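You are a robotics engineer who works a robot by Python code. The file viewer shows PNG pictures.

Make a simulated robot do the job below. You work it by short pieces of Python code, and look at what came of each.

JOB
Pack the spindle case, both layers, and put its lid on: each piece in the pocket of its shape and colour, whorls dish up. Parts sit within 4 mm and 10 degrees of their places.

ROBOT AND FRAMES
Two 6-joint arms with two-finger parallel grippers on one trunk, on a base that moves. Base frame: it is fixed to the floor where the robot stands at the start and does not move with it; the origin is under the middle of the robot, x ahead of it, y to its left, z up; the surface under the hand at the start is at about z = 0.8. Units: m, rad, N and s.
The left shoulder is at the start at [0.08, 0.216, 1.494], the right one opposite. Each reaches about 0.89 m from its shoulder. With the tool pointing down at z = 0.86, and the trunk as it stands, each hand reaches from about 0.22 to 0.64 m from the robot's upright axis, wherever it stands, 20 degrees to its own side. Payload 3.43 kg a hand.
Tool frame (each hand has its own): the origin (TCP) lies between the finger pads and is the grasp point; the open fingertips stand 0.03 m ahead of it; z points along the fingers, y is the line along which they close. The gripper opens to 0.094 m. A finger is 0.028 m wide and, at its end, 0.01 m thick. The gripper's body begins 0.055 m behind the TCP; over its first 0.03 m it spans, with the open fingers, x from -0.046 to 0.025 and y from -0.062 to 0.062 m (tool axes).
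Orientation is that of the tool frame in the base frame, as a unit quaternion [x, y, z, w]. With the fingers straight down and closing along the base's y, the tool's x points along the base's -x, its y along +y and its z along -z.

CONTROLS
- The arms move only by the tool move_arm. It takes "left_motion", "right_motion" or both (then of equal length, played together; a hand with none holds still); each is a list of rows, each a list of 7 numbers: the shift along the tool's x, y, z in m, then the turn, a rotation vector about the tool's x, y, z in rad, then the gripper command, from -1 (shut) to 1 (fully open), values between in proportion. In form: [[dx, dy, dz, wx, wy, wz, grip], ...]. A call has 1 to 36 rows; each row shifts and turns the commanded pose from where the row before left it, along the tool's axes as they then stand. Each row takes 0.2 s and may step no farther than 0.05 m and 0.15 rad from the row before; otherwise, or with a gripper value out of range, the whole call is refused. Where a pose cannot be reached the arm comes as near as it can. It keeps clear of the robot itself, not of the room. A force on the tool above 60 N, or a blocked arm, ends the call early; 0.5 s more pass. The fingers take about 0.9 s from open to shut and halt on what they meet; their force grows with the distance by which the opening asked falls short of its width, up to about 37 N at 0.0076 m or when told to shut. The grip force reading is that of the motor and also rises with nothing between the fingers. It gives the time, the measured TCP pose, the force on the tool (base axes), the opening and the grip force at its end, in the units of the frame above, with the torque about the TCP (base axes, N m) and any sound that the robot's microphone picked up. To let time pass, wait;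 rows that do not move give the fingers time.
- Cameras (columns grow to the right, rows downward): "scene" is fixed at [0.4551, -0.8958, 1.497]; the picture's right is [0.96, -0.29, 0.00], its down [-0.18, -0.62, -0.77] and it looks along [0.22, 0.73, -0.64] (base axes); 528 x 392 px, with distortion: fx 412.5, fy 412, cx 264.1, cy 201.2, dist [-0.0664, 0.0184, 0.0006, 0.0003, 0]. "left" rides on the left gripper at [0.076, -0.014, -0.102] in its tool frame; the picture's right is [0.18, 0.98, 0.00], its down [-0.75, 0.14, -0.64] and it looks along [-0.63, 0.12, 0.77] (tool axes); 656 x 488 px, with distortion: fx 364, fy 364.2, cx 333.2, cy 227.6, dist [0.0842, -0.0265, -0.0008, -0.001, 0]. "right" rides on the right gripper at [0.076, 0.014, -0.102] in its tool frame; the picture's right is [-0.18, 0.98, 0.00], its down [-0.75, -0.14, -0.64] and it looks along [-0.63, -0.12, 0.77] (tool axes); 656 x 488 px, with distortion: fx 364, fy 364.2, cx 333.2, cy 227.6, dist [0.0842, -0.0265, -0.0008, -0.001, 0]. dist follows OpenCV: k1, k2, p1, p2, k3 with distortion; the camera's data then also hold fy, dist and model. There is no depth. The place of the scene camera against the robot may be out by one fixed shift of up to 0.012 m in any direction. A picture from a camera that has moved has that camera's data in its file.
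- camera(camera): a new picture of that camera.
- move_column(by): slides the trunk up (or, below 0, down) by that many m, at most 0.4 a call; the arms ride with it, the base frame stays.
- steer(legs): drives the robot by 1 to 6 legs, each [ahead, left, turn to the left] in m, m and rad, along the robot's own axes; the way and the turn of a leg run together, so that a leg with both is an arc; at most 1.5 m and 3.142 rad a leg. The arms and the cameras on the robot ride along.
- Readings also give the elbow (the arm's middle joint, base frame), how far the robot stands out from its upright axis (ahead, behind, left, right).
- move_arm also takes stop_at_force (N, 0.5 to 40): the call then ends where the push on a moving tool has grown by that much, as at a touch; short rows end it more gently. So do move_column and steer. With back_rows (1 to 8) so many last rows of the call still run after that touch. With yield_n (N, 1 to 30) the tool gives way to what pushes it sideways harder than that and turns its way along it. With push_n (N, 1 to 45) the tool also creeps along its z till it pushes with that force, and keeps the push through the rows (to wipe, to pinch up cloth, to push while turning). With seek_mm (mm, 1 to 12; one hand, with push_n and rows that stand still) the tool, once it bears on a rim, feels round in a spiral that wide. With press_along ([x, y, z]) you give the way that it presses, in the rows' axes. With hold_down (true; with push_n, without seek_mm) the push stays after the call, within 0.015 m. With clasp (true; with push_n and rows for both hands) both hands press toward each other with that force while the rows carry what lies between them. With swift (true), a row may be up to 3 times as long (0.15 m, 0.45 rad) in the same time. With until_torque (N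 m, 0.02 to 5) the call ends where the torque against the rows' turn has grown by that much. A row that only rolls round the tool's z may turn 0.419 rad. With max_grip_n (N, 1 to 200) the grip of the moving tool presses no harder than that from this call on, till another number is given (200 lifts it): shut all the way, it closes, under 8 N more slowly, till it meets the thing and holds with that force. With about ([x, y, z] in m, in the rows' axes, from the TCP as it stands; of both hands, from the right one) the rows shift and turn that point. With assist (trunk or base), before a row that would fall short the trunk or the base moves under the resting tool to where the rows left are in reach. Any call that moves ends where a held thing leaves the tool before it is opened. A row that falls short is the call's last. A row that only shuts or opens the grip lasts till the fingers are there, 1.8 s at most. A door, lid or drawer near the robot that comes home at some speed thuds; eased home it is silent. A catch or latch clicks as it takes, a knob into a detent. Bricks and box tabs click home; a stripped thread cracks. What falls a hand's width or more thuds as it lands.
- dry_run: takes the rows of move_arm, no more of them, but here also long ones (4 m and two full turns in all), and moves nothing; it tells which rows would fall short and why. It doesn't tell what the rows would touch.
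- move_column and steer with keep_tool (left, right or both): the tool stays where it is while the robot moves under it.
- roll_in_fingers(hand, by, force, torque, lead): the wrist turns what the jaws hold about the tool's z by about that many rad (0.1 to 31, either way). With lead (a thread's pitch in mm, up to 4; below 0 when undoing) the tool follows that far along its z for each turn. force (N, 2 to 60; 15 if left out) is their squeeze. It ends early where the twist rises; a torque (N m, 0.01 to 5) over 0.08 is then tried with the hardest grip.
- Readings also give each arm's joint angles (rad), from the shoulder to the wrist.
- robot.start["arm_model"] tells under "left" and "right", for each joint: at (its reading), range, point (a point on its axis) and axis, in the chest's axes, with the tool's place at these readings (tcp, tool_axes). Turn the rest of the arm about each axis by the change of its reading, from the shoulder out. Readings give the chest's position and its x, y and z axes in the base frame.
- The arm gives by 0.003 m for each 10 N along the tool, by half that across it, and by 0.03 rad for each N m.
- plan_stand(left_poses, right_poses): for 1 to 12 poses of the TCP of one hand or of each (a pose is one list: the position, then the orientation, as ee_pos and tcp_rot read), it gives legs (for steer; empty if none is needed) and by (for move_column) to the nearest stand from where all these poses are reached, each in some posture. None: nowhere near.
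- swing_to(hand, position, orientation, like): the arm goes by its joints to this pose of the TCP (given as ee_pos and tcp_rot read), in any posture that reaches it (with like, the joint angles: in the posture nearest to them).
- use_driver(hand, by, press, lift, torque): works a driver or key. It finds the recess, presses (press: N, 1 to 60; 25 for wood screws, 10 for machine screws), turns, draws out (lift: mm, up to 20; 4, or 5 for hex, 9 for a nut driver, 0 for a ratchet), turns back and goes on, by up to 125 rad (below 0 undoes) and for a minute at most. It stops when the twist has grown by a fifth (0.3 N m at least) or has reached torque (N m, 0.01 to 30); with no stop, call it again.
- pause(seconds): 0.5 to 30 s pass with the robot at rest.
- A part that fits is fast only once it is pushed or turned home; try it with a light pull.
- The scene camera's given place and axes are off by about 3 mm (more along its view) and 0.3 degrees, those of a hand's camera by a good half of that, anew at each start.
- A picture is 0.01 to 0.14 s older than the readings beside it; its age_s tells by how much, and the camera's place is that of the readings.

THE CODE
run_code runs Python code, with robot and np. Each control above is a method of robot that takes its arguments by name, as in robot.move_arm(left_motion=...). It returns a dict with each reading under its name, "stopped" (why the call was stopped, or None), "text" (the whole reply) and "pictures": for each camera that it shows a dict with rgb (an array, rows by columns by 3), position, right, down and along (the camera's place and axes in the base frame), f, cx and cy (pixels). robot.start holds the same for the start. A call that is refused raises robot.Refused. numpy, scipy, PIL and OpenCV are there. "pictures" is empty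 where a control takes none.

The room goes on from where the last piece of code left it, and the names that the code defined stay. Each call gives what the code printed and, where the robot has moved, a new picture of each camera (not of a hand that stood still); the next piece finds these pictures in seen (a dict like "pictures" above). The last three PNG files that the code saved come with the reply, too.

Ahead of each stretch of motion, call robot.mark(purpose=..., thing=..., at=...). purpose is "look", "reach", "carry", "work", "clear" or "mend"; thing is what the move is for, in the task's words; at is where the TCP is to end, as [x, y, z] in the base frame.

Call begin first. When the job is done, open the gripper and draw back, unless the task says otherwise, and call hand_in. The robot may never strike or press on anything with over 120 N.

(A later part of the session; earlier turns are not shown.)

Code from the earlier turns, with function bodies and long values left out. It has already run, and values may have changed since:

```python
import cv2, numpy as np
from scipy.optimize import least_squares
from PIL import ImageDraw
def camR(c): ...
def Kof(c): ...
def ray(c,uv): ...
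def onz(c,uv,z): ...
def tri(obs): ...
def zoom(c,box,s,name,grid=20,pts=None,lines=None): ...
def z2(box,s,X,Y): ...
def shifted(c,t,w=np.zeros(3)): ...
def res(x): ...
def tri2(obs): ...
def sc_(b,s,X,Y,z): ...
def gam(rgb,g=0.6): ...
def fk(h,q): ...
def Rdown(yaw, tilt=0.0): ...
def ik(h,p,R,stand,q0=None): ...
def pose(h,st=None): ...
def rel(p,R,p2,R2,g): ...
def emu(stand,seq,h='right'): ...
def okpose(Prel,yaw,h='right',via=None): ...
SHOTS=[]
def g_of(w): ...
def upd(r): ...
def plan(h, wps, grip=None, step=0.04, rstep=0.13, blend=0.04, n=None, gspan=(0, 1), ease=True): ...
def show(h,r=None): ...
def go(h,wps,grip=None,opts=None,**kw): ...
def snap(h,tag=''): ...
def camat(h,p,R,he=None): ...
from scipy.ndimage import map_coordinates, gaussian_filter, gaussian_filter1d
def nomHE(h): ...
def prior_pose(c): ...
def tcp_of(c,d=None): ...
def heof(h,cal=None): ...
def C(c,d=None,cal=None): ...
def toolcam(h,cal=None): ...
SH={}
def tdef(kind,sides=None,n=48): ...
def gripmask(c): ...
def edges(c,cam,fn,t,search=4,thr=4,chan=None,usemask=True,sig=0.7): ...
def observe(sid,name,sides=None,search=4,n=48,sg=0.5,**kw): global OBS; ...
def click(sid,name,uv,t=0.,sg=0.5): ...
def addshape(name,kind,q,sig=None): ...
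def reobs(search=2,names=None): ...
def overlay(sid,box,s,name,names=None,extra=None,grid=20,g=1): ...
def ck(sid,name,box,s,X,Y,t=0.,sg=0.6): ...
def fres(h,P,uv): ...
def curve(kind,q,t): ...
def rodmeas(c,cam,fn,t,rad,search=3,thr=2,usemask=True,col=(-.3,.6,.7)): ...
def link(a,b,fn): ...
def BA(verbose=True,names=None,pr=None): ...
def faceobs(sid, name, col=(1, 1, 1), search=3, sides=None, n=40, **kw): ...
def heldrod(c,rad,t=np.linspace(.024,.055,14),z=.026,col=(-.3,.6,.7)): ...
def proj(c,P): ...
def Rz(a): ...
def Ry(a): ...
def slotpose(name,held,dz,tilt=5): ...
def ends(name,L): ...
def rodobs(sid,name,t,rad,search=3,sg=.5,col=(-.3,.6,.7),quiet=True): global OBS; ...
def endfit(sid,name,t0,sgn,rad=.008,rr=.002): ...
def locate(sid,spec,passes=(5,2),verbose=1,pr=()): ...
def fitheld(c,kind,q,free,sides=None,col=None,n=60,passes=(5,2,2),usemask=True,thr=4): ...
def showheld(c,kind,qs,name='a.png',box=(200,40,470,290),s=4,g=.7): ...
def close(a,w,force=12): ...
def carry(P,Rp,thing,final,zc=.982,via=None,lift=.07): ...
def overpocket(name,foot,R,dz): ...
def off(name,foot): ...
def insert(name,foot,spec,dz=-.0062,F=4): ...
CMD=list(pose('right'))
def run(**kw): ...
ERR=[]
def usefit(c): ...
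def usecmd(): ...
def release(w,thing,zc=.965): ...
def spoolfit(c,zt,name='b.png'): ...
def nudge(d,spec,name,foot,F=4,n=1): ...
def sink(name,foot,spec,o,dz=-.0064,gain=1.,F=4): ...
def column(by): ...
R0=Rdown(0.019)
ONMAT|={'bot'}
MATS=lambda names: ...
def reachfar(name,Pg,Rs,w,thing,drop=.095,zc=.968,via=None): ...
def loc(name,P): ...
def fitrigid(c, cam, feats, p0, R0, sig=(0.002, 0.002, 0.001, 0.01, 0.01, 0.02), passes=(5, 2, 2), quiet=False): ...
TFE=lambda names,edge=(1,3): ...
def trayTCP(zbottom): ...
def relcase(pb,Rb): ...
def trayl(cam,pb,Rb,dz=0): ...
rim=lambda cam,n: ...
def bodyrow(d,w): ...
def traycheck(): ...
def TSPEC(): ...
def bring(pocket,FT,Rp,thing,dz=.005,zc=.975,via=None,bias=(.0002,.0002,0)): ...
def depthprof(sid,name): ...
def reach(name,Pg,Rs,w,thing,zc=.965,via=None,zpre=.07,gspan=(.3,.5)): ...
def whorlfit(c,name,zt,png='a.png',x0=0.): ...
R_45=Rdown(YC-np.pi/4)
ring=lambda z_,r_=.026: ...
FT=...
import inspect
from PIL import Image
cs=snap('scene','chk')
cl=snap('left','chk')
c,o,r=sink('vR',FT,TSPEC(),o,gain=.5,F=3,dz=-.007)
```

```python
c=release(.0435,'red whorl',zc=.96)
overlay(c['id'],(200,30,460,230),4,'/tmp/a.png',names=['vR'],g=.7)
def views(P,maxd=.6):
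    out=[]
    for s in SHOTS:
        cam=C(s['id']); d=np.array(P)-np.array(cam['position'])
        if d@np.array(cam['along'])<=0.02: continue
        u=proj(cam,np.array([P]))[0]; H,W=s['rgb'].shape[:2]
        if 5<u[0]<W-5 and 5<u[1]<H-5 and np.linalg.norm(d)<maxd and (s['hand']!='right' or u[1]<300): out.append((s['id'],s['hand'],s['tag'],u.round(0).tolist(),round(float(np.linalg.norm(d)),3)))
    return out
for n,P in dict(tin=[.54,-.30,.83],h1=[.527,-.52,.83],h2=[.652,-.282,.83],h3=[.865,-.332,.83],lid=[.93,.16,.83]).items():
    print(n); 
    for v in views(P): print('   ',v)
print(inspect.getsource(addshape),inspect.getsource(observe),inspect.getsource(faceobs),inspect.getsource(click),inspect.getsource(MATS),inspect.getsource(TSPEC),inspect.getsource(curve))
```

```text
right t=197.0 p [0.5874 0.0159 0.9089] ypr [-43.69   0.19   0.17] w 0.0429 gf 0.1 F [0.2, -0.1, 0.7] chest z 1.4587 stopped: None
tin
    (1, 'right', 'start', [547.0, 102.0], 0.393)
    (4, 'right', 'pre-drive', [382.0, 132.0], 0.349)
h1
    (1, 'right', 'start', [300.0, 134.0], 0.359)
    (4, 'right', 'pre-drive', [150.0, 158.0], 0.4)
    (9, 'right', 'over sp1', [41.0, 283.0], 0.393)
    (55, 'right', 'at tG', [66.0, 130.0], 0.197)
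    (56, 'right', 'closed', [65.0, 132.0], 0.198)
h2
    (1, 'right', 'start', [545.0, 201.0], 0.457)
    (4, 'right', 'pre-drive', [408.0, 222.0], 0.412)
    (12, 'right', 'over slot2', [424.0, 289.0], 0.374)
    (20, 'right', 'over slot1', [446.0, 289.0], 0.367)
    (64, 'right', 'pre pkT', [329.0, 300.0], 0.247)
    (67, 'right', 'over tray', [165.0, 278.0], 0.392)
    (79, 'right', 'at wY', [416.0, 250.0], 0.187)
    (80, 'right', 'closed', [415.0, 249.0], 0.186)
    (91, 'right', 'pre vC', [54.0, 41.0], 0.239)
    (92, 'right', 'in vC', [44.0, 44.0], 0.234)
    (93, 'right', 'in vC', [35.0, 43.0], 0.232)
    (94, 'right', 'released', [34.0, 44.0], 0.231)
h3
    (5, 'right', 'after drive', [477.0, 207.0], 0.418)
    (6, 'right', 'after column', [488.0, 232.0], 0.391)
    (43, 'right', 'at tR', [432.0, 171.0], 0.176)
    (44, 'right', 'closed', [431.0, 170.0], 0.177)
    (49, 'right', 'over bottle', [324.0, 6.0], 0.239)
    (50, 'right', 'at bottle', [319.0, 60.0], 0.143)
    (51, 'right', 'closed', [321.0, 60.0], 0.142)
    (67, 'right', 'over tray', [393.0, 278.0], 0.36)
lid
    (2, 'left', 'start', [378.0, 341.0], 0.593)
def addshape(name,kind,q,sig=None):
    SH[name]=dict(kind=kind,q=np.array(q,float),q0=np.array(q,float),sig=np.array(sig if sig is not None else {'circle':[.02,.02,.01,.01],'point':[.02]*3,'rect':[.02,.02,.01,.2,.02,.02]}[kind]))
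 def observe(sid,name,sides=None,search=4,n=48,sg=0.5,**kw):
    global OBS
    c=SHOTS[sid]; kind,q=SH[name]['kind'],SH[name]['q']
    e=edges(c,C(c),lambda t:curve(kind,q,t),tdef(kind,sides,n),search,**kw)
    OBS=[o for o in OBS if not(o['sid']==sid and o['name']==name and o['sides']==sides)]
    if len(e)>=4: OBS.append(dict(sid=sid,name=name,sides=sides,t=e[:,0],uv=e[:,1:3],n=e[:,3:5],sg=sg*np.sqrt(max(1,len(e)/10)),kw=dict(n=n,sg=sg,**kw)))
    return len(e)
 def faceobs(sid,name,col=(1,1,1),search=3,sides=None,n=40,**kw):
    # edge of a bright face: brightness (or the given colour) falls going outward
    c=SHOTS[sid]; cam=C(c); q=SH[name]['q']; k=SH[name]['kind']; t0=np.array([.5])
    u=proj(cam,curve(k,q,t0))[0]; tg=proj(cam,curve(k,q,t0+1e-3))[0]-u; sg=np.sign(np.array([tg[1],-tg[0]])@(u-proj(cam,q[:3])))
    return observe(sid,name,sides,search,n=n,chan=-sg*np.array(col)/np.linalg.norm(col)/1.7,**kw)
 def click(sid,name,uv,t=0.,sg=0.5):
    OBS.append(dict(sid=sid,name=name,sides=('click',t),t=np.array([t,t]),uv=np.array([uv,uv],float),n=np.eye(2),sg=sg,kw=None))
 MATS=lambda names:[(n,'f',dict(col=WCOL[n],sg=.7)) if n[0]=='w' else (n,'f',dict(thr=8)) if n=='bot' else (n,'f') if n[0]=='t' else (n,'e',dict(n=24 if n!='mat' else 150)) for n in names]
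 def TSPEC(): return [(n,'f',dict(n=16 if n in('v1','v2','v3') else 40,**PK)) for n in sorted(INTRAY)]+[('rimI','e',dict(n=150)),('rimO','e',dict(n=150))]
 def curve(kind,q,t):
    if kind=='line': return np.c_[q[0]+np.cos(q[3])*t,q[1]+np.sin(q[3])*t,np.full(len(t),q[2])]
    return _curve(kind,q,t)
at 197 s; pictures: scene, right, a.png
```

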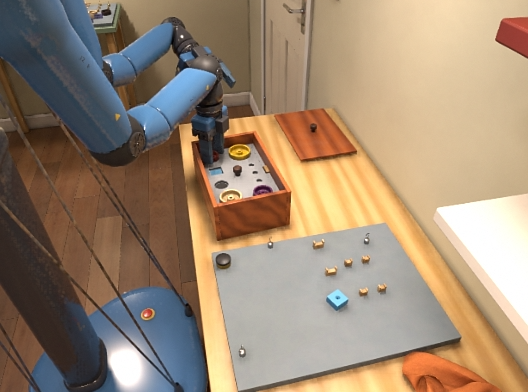

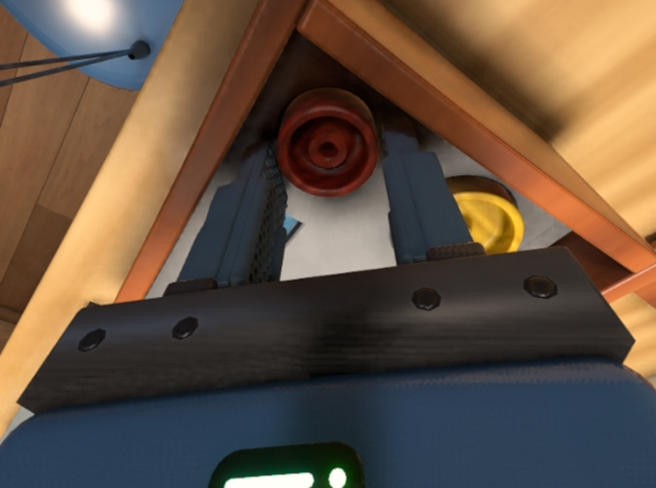

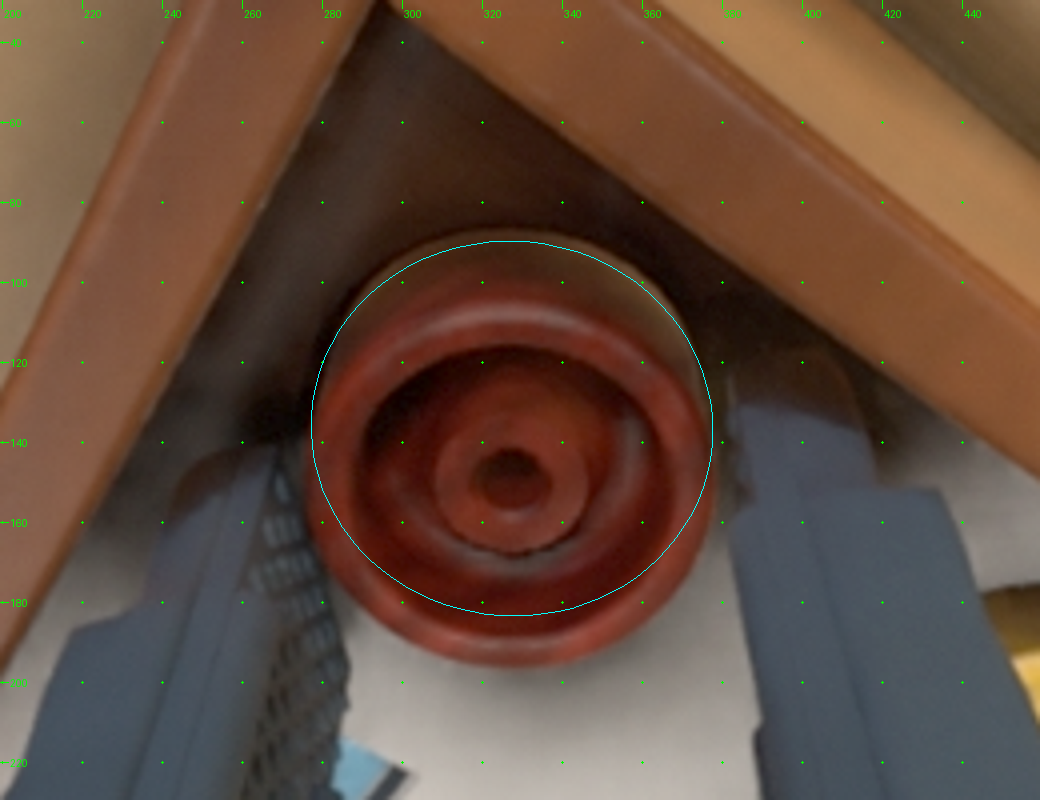

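```python
def sheet(items,name,half=30,s=6,g=.8,cols=4,extra=None):
    ims=[]
    for sid,P in items:
        cam=C(sid); u=proj(cam,np.array([P]))[0]; H,W=SHOTS[sid]['rgb'].shape[:2]
        x0=int(np.clip(round(u[0])-half,0,W-2*half)); y0=int(np.clip(round(u[1])-half,0,H-2*half))
        L=[proj(cam,np.array(E)) for E in (extra or [])]
        zoom(gam(SHOTS[sid]['rgb'],g),(x0,y0,x0+2*half,y0+2*half),s,'/tmp/_t.png',grid=10,lines=L,pts=[u])
        im=Image.open('/tmp/_t.png').copy(); ImageDraw.Draw(im).text((30,im.size[1]-14),'shot %d'%sid,fill=(255,255,0)); ims.append(im)
    w=ims[0].size[0]; rows=-(-len(ims)//cols); out=Image.new('RGB',(w*min(cols,len(ims)),w*rows))
    for i,im in enumerate(ims): out.paste(im,((i%cols)*w,(i//cols)*w))
    out.save(name)
import os
P=[.54,-.30,.835]
sheet([(1,P),(4,P),(0,P),(cs['id'],P)],'/tmp/a.png',half=30,s=8,cols=2)
P=[.652,-.282,.83]
sheet([(i,P) for i in (1,4,79,91,94,0)],'/tmp/b.png',half=36,s=6,cols=3)
P=[.865,-.332,.83]
sheet([(i,P) for i in (6,43,49,50)]+[(55,[.527,-.52,.83]),(1,[.527,-.52,.83])],'/tmp/c.png',half=36,s=6,cols=3)
```

```text
at 197 s; pictures: b.png, _t.png, c.png
```

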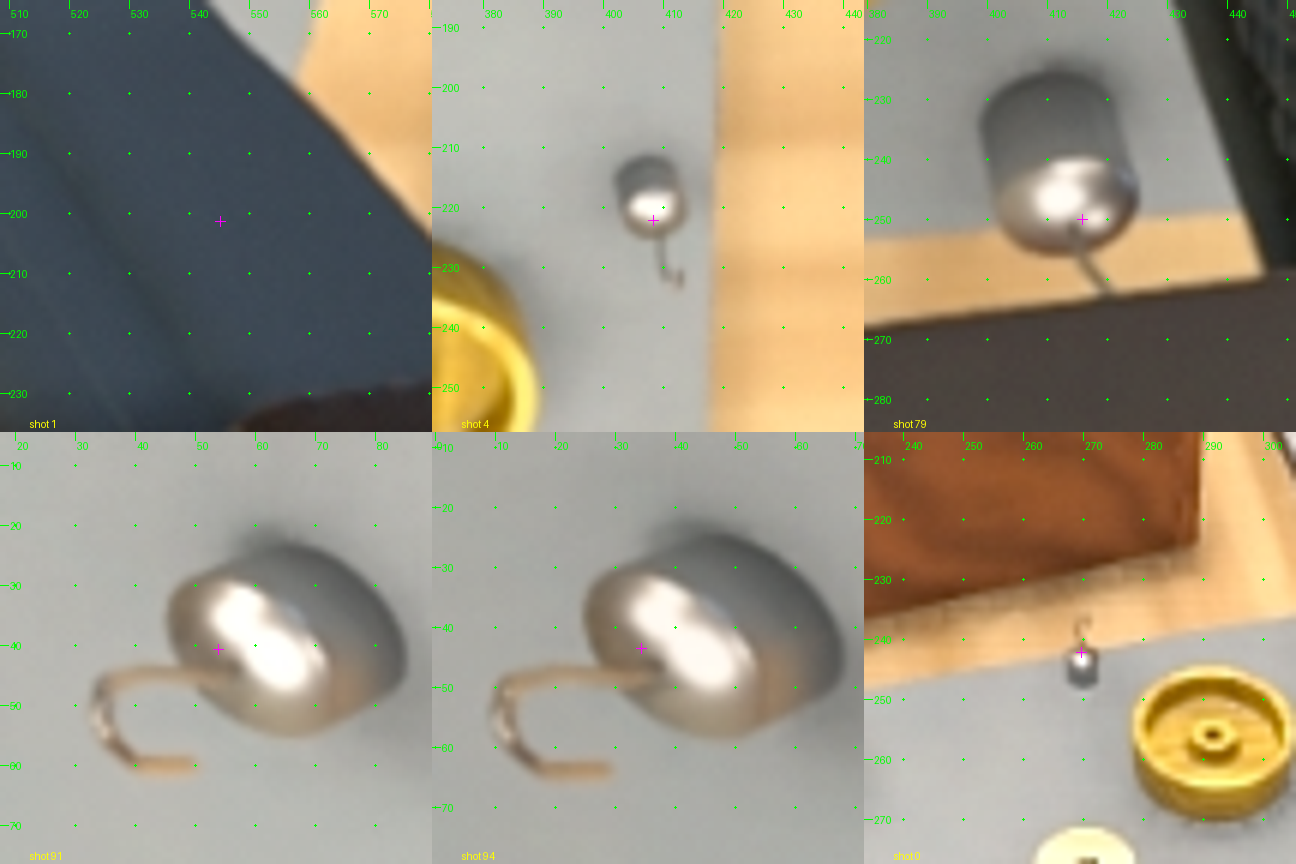

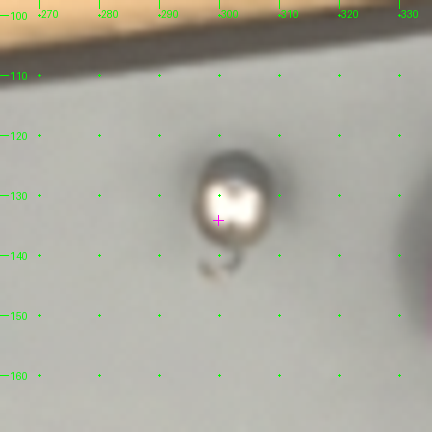

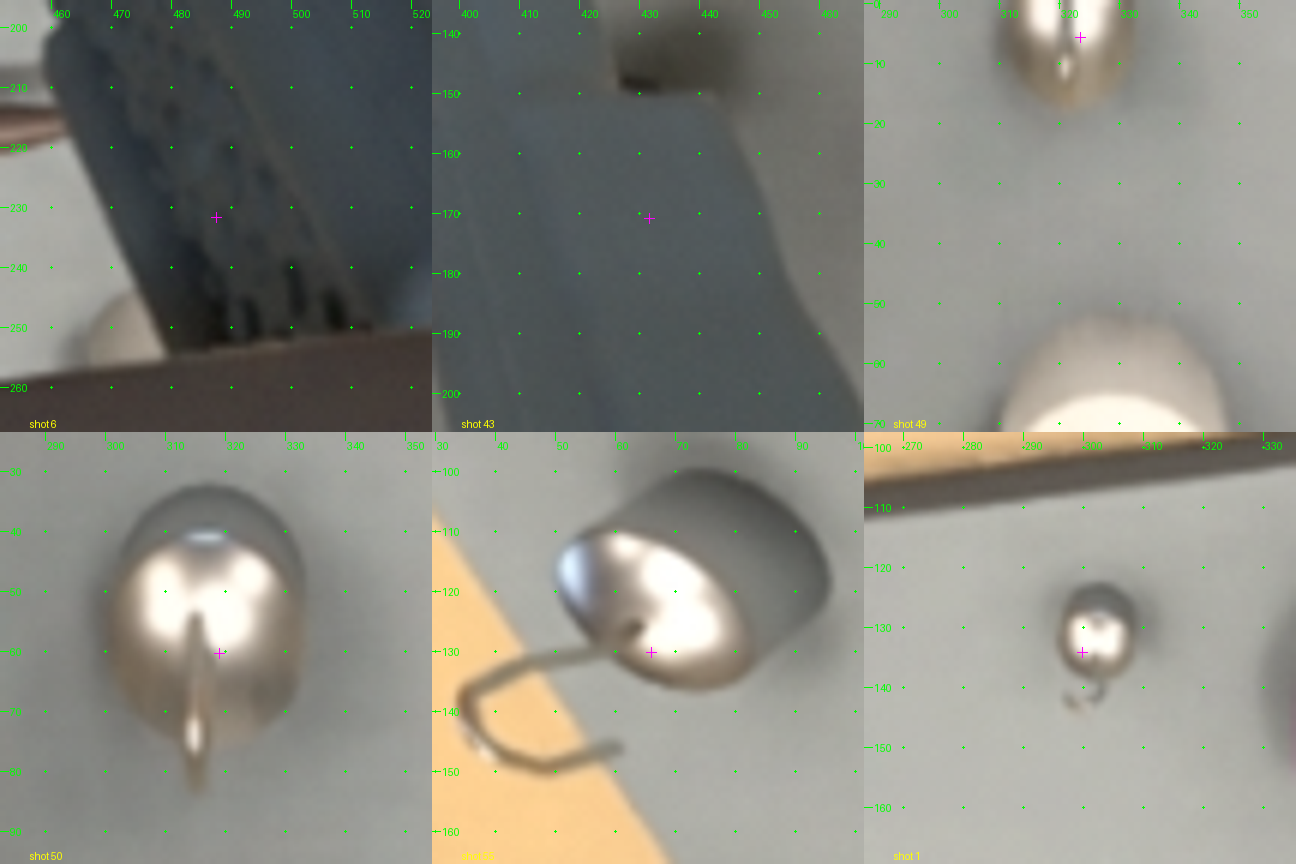

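View /tmp/a.png

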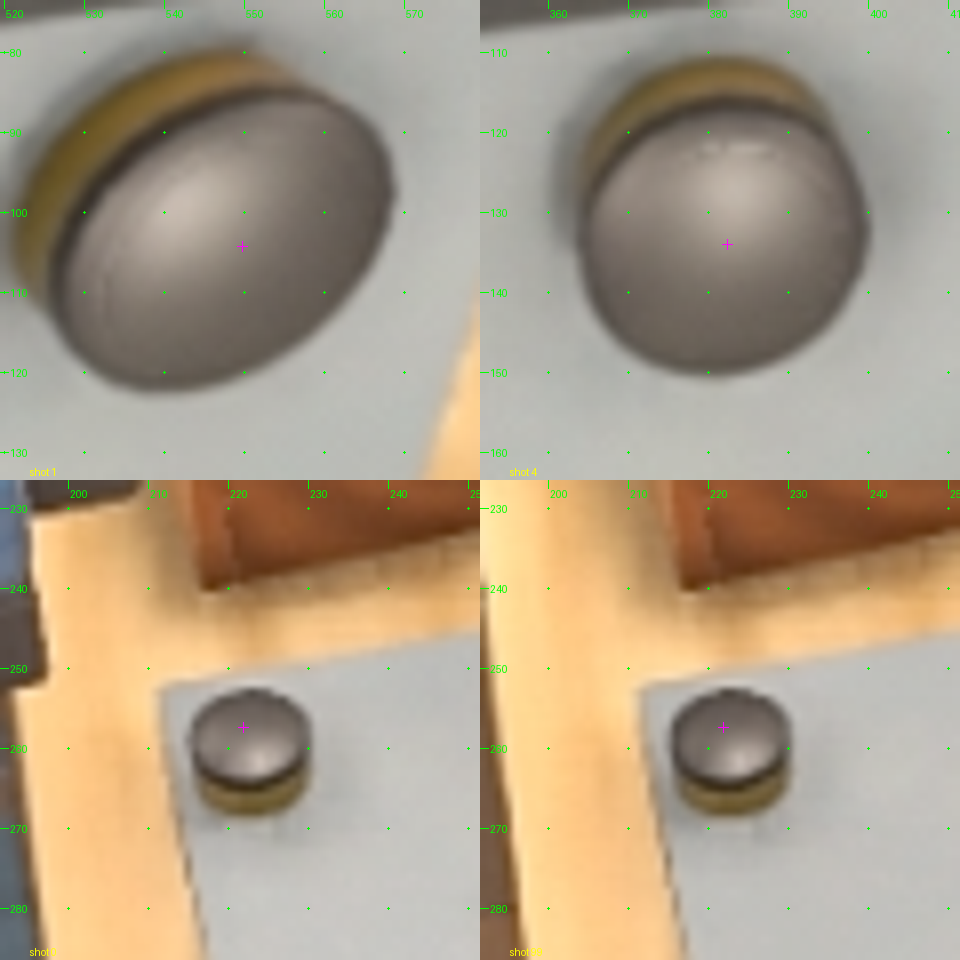

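```python
import io
def sheet(items,name,half=30,s=6,g=.8,cols=4,extra=None,mark=True):
    ims=[]
    for sid,P in items:
        cam=C(sid); u=proj(cam,np.array([P]))[0]; H,W=SHOTS[sid]['rgb'].shape[:2]
        x0=int(np.clip(round(u[0])-half,0,W-2*half)); y0=int(np.clip(round(u[1])-half,0,H-2*half))
        L=[proj(cam,np.array(E)) for E in (extra or [])]
        zoom(gam(SHOTS[sid]['rgb'],g),(x0,y0,x0+2*half,y0+2*half),s,'/tmp/_t.bmp',grid=10,lines=L,pts=[u] if mark else None)
        im=Image.open('/tmp/_t.bmp').copy(); ImageDraw.Draw(im).text((30,im.size[1]-14),'shot %d'%sid,fill=(255,255,0)); ims.append(im)
    w=ims[0].size[0]; rows=-(-len(ims)//cols); out=Image.new('RGB',(w*min(cols,len(ims)),w*rows))
    for i,im in enumerate(ims): out.paste(im,((i%cols)*w,(i//cols)*w))
    out.save(name)
P=[.54,-.30,.835]
sheet([(1,P),(4,P),(0,P),(cs['id'],P)],'/tmp/a.png',half=30,s=8,cols=2)
for n in ['vK','vS','v1','v2','v3','sq','mat','rimI','rimO']: print(n,SH[n]['kind'],SH[n]['q'],(SH[n]['sd']*1e3).round(2))
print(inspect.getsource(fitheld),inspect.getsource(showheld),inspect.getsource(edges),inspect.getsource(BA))
```

```text
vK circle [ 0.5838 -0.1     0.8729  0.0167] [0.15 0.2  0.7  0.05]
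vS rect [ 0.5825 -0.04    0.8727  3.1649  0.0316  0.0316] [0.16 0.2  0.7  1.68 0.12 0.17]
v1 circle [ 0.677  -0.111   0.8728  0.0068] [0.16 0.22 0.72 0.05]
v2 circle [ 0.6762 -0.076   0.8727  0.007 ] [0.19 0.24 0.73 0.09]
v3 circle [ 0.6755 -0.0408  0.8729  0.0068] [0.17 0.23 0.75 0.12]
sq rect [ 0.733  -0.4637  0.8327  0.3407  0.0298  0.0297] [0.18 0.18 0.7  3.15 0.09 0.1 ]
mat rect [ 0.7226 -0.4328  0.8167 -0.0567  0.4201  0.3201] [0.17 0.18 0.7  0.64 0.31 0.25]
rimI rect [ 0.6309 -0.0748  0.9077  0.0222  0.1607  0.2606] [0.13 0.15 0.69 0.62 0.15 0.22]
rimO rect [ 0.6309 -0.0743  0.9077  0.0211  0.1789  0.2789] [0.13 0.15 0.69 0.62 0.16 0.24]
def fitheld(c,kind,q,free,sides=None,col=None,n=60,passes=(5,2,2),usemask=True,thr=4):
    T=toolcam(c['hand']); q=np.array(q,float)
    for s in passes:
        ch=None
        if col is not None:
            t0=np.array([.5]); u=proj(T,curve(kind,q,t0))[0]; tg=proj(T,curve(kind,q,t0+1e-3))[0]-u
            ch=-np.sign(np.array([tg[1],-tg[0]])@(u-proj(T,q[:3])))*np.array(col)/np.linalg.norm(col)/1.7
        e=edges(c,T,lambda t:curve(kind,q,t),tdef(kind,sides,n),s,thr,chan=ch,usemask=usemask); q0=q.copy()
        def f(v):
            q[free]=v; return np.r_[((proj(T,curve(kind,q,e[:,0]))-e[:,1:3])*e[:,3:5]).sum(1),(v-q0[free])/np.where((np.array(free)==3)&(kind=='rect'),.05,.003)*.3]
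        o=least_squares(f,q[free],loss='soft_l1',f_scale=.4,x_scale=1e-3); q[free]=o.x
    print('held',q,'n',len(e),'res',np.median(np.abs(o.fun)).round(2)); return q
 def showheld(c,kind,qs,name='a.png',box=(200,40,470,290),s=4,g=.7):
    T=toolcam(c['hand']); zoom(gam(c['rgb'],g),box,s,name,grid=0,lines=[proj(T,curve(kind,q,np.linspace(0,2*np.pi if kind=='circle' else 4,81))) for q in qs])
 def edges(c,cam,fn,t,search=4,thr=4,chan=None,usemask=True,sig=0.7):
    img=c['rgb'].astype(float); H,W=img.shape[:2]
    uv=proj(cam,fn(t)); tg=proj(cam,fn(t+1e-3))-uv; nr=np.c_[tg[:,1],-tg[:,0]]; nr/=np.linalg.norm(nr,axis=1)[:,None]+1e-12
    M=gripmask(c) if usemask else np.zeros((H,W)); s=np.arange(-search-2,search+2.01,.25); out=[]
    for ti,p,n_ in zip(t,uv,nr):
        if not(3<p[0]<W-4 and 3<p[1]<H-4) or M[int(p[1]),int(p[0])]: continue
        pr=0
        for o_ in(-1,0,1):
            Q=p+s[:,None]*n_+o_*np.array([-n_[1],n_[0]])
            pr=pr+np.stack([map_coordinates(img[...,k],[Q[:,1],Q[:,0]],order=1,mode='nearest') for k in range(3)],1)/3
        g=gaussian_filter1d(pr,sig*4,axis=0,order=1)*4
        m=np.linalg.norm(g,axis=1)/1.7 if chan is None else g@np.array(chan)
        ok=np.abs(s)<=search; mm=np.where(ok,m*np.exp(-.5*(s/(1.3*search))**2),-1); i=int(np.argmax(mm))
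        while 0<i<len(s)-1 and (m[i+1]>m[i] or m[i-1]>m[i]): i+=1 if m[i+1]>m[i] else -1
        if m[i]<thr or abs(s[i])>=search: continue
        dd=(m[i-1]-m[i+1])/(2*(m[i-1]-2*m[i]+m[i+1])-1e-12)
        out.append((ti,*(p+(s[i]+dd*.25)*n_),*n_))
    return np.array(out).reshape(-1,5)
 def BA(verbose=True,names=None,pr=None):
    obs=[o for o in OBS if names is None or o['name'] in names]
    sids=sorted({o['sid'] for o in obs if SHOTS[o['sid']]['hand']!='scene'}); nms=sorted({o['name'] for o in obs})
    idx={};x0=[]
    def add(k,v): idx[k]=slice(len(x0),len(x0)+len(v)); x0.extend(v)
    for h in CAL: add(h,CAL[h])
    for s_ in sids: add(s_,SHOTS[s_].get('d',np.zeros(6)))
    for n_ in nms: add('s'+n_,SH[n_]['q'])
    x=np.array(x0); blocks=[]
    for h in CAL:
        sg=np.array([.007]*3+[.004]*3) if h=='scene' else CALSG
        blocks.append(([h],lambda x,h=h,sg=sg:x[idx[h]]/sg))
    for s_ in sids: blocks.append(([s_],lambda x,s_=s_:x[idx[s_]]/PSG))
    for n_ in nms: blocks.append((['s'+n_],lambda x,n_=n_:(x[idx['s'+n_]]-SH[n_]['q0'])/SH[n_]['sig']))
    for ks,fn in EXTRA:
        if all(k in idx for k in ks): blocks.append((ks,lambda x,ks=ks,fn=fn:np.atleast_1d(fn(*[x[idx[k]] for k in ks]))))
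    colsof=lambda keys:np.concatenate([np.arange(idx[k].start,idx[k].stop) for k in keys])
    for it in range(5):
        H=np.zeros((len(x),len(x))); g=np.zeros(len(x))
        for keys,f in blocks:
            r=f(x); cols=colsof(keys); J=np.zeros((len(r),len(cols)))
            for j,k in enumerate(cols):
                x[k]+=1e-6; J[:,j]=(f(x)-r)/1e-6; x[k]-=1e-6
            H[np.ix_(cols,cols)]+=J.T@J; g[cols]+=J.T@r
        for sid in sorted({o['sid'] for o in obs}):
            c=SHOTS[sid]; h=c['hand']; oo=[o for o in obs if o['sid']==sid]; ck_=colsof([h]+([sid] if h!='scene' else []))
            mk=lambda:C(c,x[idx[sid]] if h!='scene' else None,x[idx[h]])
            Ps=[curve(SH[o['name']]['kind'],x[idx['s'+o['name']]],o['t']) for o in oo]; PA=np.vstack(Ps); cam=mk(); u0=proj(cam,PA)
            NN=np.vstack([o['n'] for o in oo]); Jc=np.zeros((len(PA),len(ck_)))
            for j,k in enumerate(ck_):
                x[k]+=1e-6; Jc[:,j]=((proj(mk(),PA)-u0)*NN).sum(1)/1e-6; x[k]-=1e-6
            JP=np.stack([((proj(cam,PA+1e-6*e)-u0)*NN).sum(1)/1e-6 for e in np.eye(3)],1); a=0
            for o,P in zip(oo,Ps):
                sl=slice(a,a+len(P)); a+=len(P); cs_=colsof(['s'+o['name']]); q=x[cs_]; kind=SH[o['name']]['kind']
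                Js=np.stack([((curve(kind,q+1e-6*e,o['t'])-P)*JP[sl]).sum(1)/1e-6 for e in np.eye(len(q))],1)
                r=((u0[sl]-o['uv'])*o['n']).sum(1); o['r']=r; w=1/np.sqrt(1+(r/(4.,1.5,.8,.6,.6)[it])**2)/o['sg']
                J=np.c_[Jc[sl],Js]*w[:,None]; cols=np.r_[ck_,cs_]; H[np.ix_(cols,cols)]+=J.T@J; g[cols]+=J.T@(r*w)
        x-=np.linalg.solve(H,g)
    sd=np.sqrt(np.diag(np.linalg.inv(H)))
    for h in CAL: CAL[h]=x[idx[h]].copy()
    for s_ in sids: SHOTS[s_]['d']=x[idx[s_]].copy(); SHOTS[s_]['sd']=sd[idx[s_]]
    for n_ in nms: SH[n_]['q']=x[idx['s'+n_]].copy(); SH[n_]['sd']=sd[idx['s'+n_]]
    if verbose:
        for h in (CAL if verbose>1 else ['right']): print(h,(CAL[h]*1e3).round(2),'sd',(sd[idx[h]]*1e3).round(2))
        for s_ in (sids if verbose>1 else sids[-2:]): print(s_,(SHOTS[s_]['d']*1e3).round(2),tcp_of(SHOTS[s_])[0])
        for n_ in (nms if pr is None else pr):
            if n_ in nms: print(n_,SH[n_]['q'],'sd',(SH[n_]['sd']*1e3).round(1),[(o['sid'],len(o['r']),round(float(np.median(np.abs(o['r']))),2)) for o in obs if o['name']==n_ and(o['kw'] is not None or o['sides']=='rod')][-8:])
at 197 s; pictures: a.png
```

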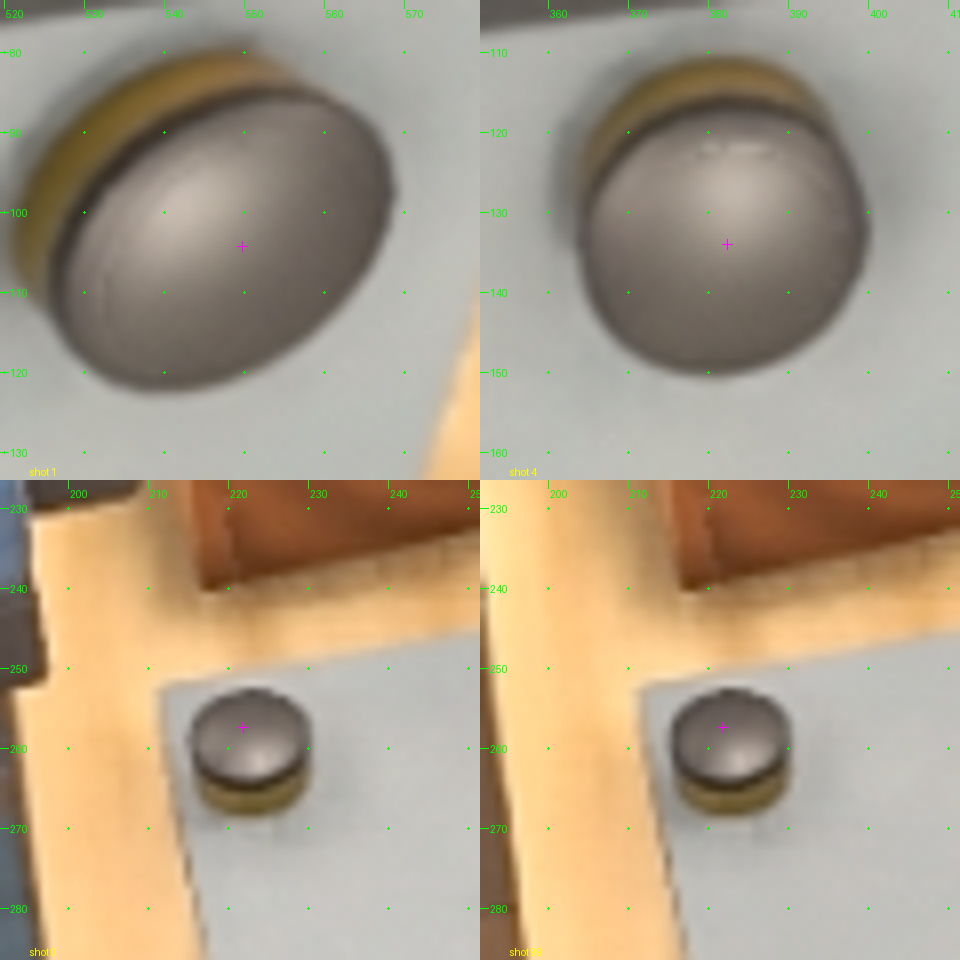

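```python
from scipy.spatial import ConvexHull
TH=np.linspace(0,2*np.pi,72,endpoint=False)
def revpts(c0,prof,R=np.eye(3)):
    return np.vstack([np.array(c0)+np.c_[r*np.cos(TH),r*np.sin(TH),np.full(len(TH),z)]@R.T for r,z in prof])
def hull(cam,P):
    u=proj(cam,P); h=ConvexHull(u); return u[h.vertices],h.equations
def siledges(c,cam,P,search=3,n=60,thr=4,usemask=True,keep=None,sig=.7):
    v,eq=hull(cam,P); v=np.vstack([v,v[:1]]); L=np.r_[0,np.cumsum(np.linalg.norm(np.diff(v,axis=0),axis=1))]
    img=c['rgb'].astype(float); H,W=img.shape[:2]; M=gripmask(c) if usemask and c['hand']!='scene' else np.zeros((H,W)); s=np.arange(-search-2,search+2.01,.25); out=[]
    for l in np.linspace(0,L[-1],n,endpoint=False):
        p=np.array([np.interp(l,L,v[:,0]),np.interp(l,L,v[:,1])]); n_=eq[np.argmax(eq[:,:2]@p+eq[:,2]),:2]
        if not(3<p[0]<W-4 and 3<p[1]<H-4) or M[int(p[1]),int(p[0])] or (keep is not None and not keep(p,n_)): continue
        pr=0
        for o_ in(-.7,0,.7):
            Q=p+s[:,None]*n_+o_*np.array([-n_[1],n_[0]]); pr=pr+np.stack([map_coordinates(img[...,k],[Q[:,1],Q[:,0]],order=1,mode='nearest') for k in range(3)],1)/3
        g=gaussian_filter1d(pr,sig*4,axis=0,order=1)*4; m=np.linalg.norm(g,axis=1)/1.7
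        mm=np.where(np.abs(s)<=search,m*np.exp(-.5*(s/(.9*search))**2),-1); i=int(np.argmax(mm))
        while 0<i<len(s)-1 and (m[i+1]>m[i] or m[i-1]>m[i]): i+=1 if m[i+1]>m[i] else -1
        if m[i]<thr or abs(s[i])>=search: continue
        out.append(p+s[i]*n_)
    return np.array(out).reshape(-1,2)
def silres(cam,P,E):
    _,eq=hull(cam,P); return (E@eq[:,:2].T+eq[:,2]).max(1)
def silfit(model,x0,sig,vw,passes=(4,2,1.5,1.5),verbose=1,**kw):
    # vw: list of (shot, cam, key); model(x,key)->points
    x=np.array(x0,float); x0=x.copy()
    for s in passes:
        Es=[siledges(c,cam,model(x,k),search=s,**kw) for c,cam,k in vw]
        f=lambda x:np.concatenate([silres(cam,model(x,k),E) for (c,cam,k),E in zip(vw,Es) if len(E)]+[(x-x0)/np.array(sig)*.5])
        o=least_squares(f,x,loss='soft_l1',f_scale=.3,x_scale=1e-3,diff_step=None); x=o.x
    if verbose: print('fit',x,[(c['id'],len(E),round(float(np.median(np.abs(silres(cam,model(x,k),E)))),2)) for (c,cam,k),E in zip(vw,Es) if len(E)])
    return x
def sheet2(items,name,half=30,s=6,g=.8,cols=4):
    ims=[]
    for c,cam,P,X in items:
        v,_=hull(cam,P); u=v.mean(0); H,W=c['rgb'].shape[:2]
        x0=int(np.clip(round(u[0])-half,0,W-2*half)); y0=int(np.clip(round(u[1])-half,0,H-2*half))
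        zoom(gam(c['rgb'],g),(x0,y0,x0+2*half,y0+2*half),s,'/tmp/_t.bmp',grid=10,lines=[np.vstack([v,v[:1]])]+[proj(cam,np.array(E)) for E in X])
        im=Image.open('/tmp/_t.bmp').copy(); ImageDraw.Draw(im).text((30,im.size[1]-14),'shot %d'%c['id'],fill=(255,255,0)); ims.append(im)
    w=ims[0].size[0]; rows=-(-len(ims)//cols); out=Image.new('RGB',(w*min(cols,len(ims)),w*rows))
    for i,im in enumerate(ims): out.paste(im,((i%cols)*w,(i//cols)*w))
    out.save(name)
ZM=SH['mat']['q'][2]
tinm=lambda x,k=None:revpts([x[0],x[1],ZM],[(x[2],0),(x[3],x[4]-.003),(x[3],x[4])])
vw=[(SHOTS[i],C(i),None) for i in (1,4,0)]
xt=silfit(tinm,[.541,-.301,.0157,.016,.015],[.01,.01,.002,.002,.004],vw)
sheet2([(c_,cam,tinm(xt),[]) for c_,cam,_ in vw],'/tmp/a.png',half=30,s=7,cols=3)
# hooks
HP={'h1':[.5255,-.519],'h2':[.650,-.2835],'h3':[.8645,-.3335]}
hookm=lambda x,k:revpts([x[2*k],x[2*k+1],ZM],[(x[6],0),(x[6],x[7]),(x[6]*.7,x[7]+x[8]*.6),(.001,x[7]+x[8])])
vw=[(SHOTS[i],C(i),k) for i,k in ((1,0),(4,0),(55,0),(0,0),(4,1),(79,1),(91,1),(94,1),(0,1),(50,2),(49,2),(0,2))]
xh=silfit(hookm,[*HP['h1'],*HP['h2'],*HP['h3'],.006,.010,.002],[.01]*6+[.001,.003,.001],vw,passes=(4,3,2,1.5,1.5))
sheet2([(c_,cam,hookm(xh,k),[]) for c_,cam,k in vw],'/tmp/b.png',half=32,s=5,cols=4)
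```

```text
fit [ 0.5413 -0.3005  0.0158  0.0164  0.0157] [(1, 58, 0.01), (4, 60, 0.01), (0, 60, 0.01)]
fit [ 0.5273 -0.5182  0.6513 -0.2824  0.8652 -0.3331  0.006   0.0081  0.002 ] [(1, 30, 0.38), (4, 44, 0.31), (55, 50, 0.18), (0, 41, 0.09), (4, 42, 0.67), (79, 28, 0.48), (91, 14, 0.6), (94, 10, 0.54), (0, 60, 0.41), (50, 46, 0.56), (49, 18, 0.38), (0, 57, 0.26)]
at 197 s; pictures: a.png, b.png
```

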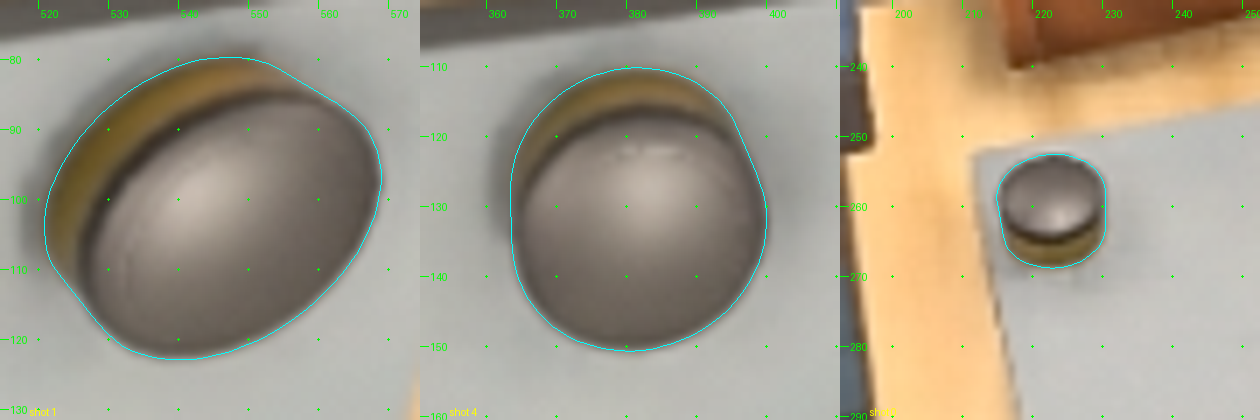

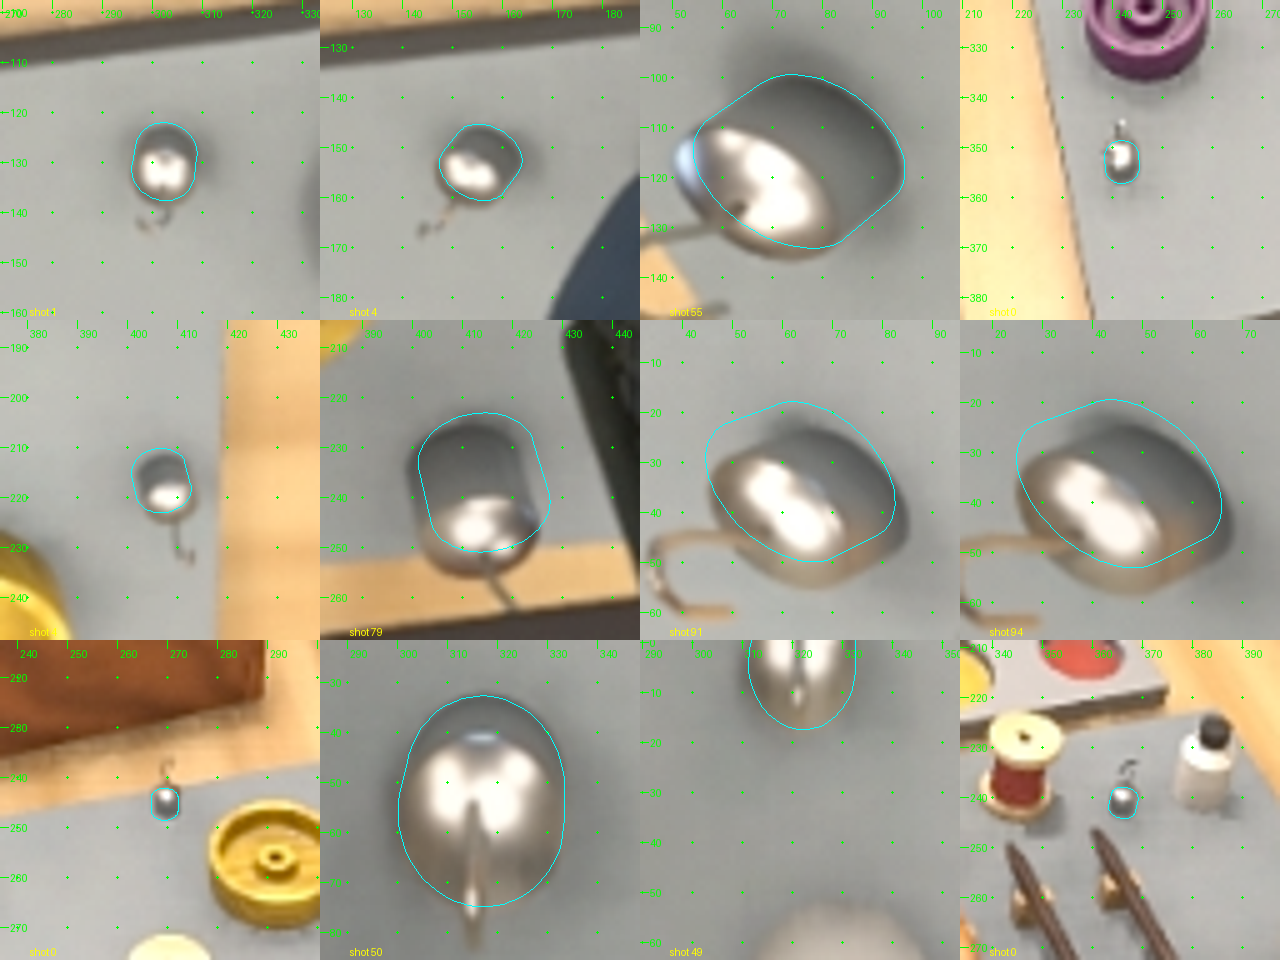

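```python
src=inspect.getsource(siledges).replace("out.append(p+s[i]*n_)","dd=(m[i-1]-m[i+1])/(2*(m[i-1]-2*m[i]+m[i+1])-1e-12); out.append(p+(s[i]+dd*.25)*n_)")
exec(src)
vw=[(SHOTS[i],C(i),None) for i in (1,4,0)]
xt=silfit(tinm,xt,[.01,.01,.002,.002,.004],vw,passes=(2,1.5))
vw=[(SHOTS[i],C(i),k) for i,k in ((1,0),(4,0),(55,0),(0,0),(4,1),(79,1),(91,1),(94,1),(0,1),(50,2),(49,2),(0,2))]
xh=silfit(hookm,[.5273,-.5182,.6526,-.2822,.8652,-.3331,.006,.010,.002],[.003]*6+[.0003,.0003,.0005],vw,passes=(3,3,2,1.5,1.5),n=80)
sheet2([(c_,cam,hookm(xh,k),[]) for c_,cam,k in vw],'/tmp/b.png',half=32,s=5,cols=4)
```

```text
fit [ 0.5413 -0.3005  0.0158  0.0164  0.0157] [(1, 58, 0.07), (4, 60, 0.09), (0, 60, 0.09)]
fit [ 0.5274 -0.5182  0.6527 -0.281   0.865  -0.3329  0.006   0.0107  0.002 ] [(1, 61, 0.28), (4, 74, 0.23), (55, 79, 0.26), (0, 43, 0.06), (4, 72, 0.3), (79, 78, 0.16), (91, 78, 0.31), (94, 77, 0.13), (0, 55, 0.16), (50, 61, 0.19), (49, 25, 0.19), (0, 65, 0.2)]
at 197 s; pictures: b.png
```

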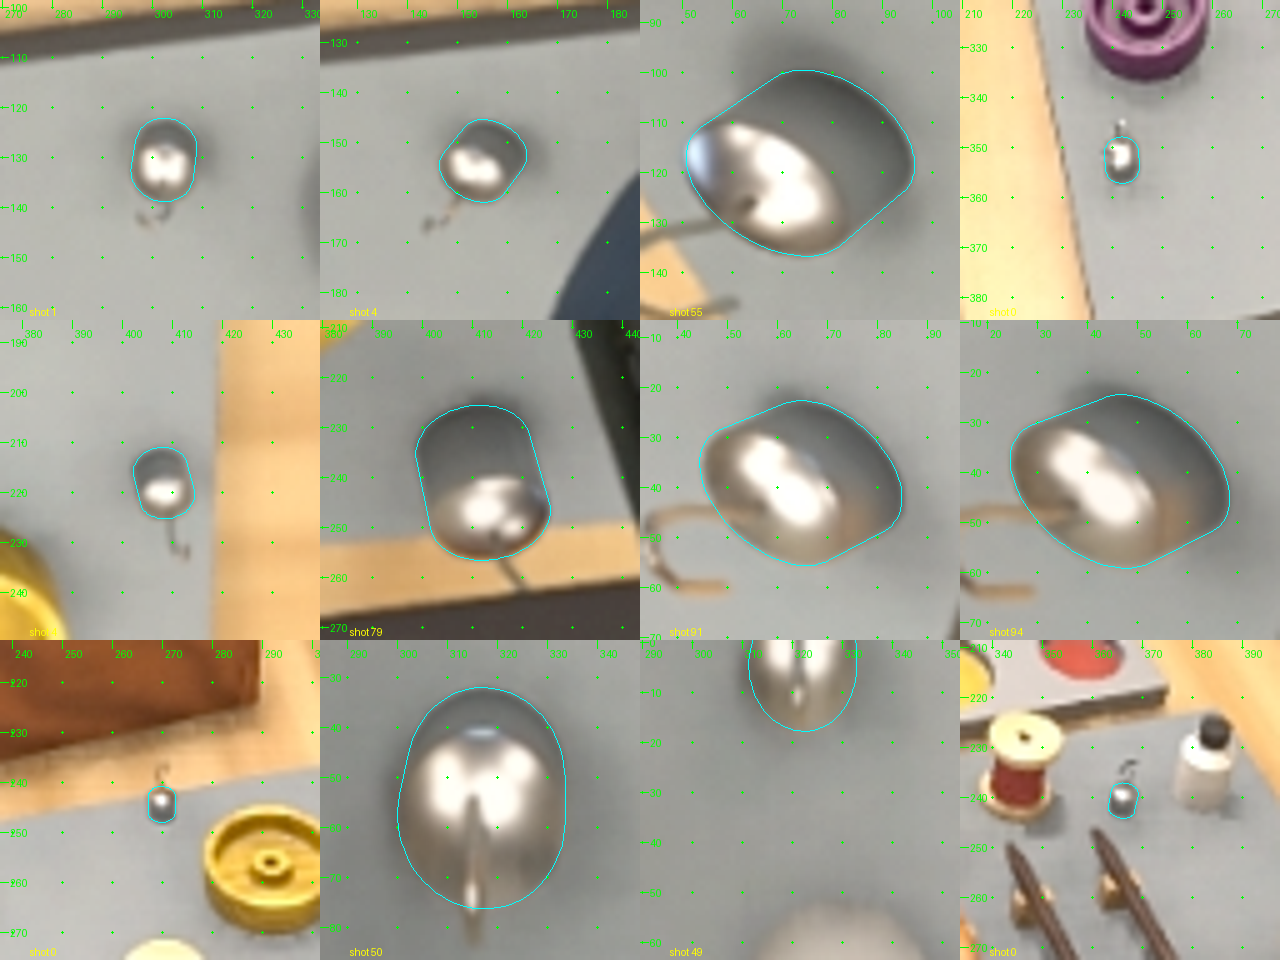

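```python
def reach2(Pg,Rs,w,thing,tag,zc=.96,via=None,zpre=.11,gspan=(.3,.5),blend=.05):
    p,R=usecmd()
    wps=[(np.r_[p[:2],zc],R)]+(via or [])+[(np.r_[Pg[:2],min(zc,Pg[2]+zpre)],Rs),(Pg,Rs)]
    rows=plan('right',wps,g_of(w),gspan=gspan,blend=blend); t=robot.dry_run(right_motion=rows)['text']
    if 'fall short' in t: print(t); return None
    robot.mark(purpose='reach',thing=thing,at=[float(v) for v in Pg]); r=run(right_motion=rows)
    c=snap('right',tag); locate(c['id'],MATS(sorted(ONMAT))); usefit(c); return c
Pg=np.array([xt[0],xt[1],ZM+xt[4]+.0238])
c=reach2(Pg,R0,.048,'black tin','at tin')
if c is not None:
    x1=silfit(tinm,xt,[.005,.005,.0003,.0003,.0003],[(c,C(c['id']),None)],passes=(4,2,1.5))
    p,R=pose('right'); a=R.T@(np.r_[x1[:2],ZM+x1[4]]-p); print('tin top in tool',a)
    sheet2([(c,C(c['id']),tinm(x1),[])],'/tmp/a.png',half=100,s=5,cols=1)
```

```text
right t=200.2 p [ 0.5442 -0.3009  0.8577] ypr [1.49 0.34 0.12] w 0.048 gf 0.1 F [-0.2, -0.1, -0.1] chest z 1.4586 stopped: None
shot 105 tcp [ 0.5443 -0.3006  0.8569] d [-0.2   0.01 -0.07  0.15  0.01 -0.42] sd [0.35 0.8  0.76 1.17 1.2  0.95] [('mat', 26, 0.07)]
   true-cmd [mm,mrad] [ 2.9 -0.1  0.7  3.8  5.6  5.2]
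fit [ 0.5415 -0.3004  0.0159  0.0164  0.0156] [(105, 46, 0.12)]
tin top in tool [0.0026 0.0002 0.0247]
at 200 s; pictures: scene, right, a.png
```

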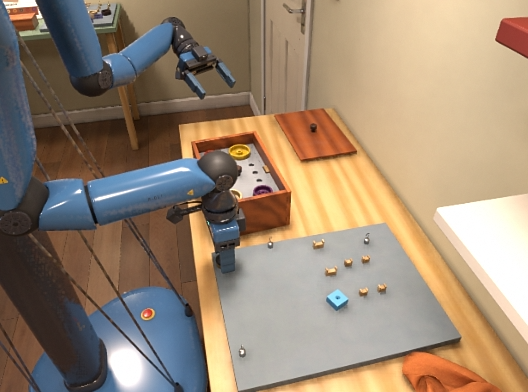

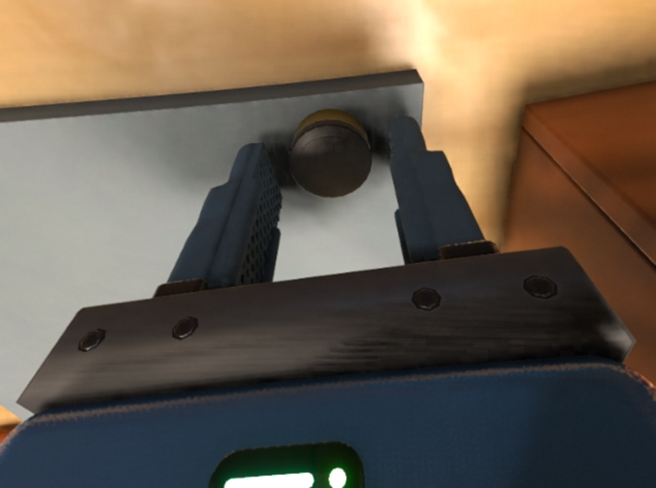

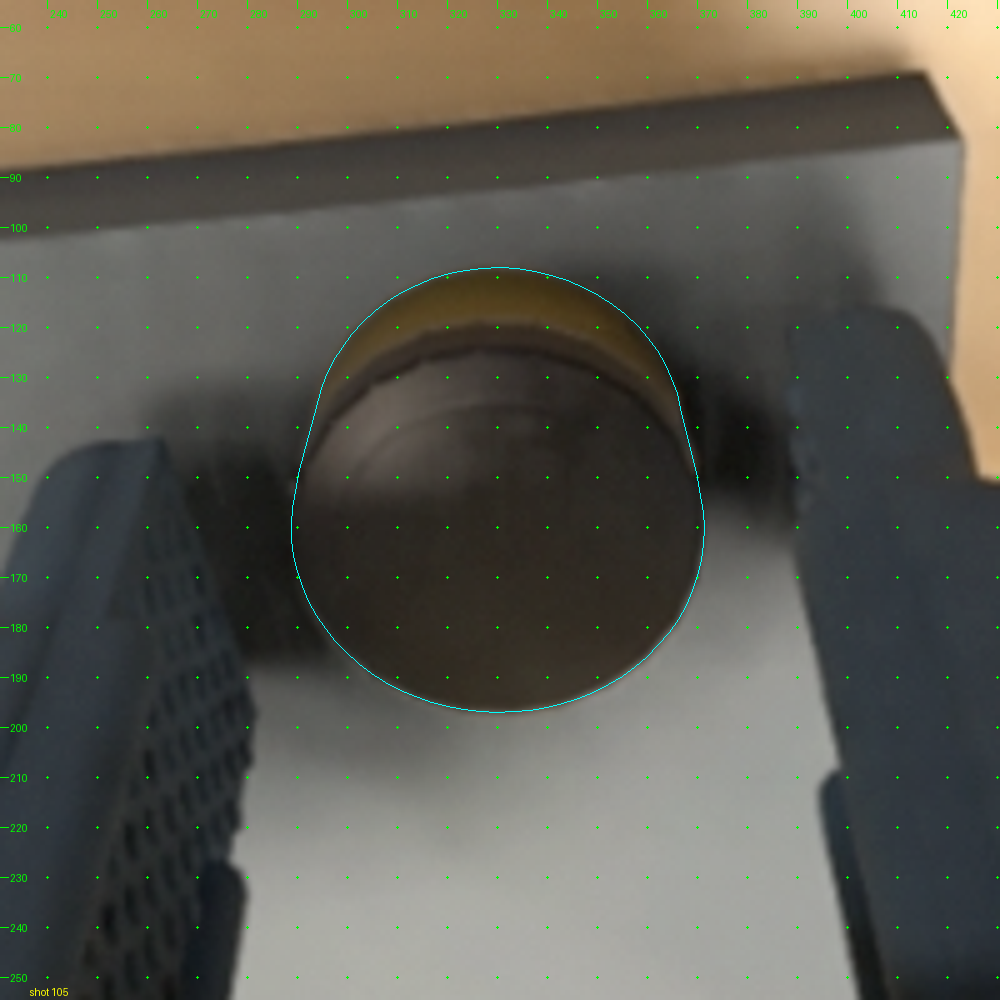

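```python
CMD[0]=CMD[0]+np.array([.0017,0,.0012])
c=close([0,0],.048,force=14)
TC=toolcam('right'); FL=np.diag([-1.,1,-1])
tinh=lambda x,k=None:revpts([x[0],x[1],x[2]],[(xt[2],0),(xt[3],xt[4]-.003),(xt[3],xt[4])],FL)
zf=(pose('right')[0][2]-ZM)
x2=silfit(tinh,[a[0],0,zf],[.003,.003,.0005],[(c,TC,None)],passes=(3,2,1.5)); FT=list(x2); print(FT,zf)
sheet2([(c,TC,tinh(x2),[])],'/tmp/a.png',half=70,s=6,cols=1)
```

```text
right t=202.1 p [ 0.5444 -0.3007  0.8578] ypr [1.49 0.46 0.24] w 0.0321 gf 10.4 F [-0.1, -0.4, 1.1] chest z 1.4586 stopped: None
fit [ 0.0028 -0.0002  0.0403] [(106, 36, 0.12)]
[np.float64(0.0027769687323085787), np.float64(-0.00018657280365660733), np.float64(0.04026349046460782)] 0.0402135885342495
at 202 s; pictures: scene, right, a.png
```

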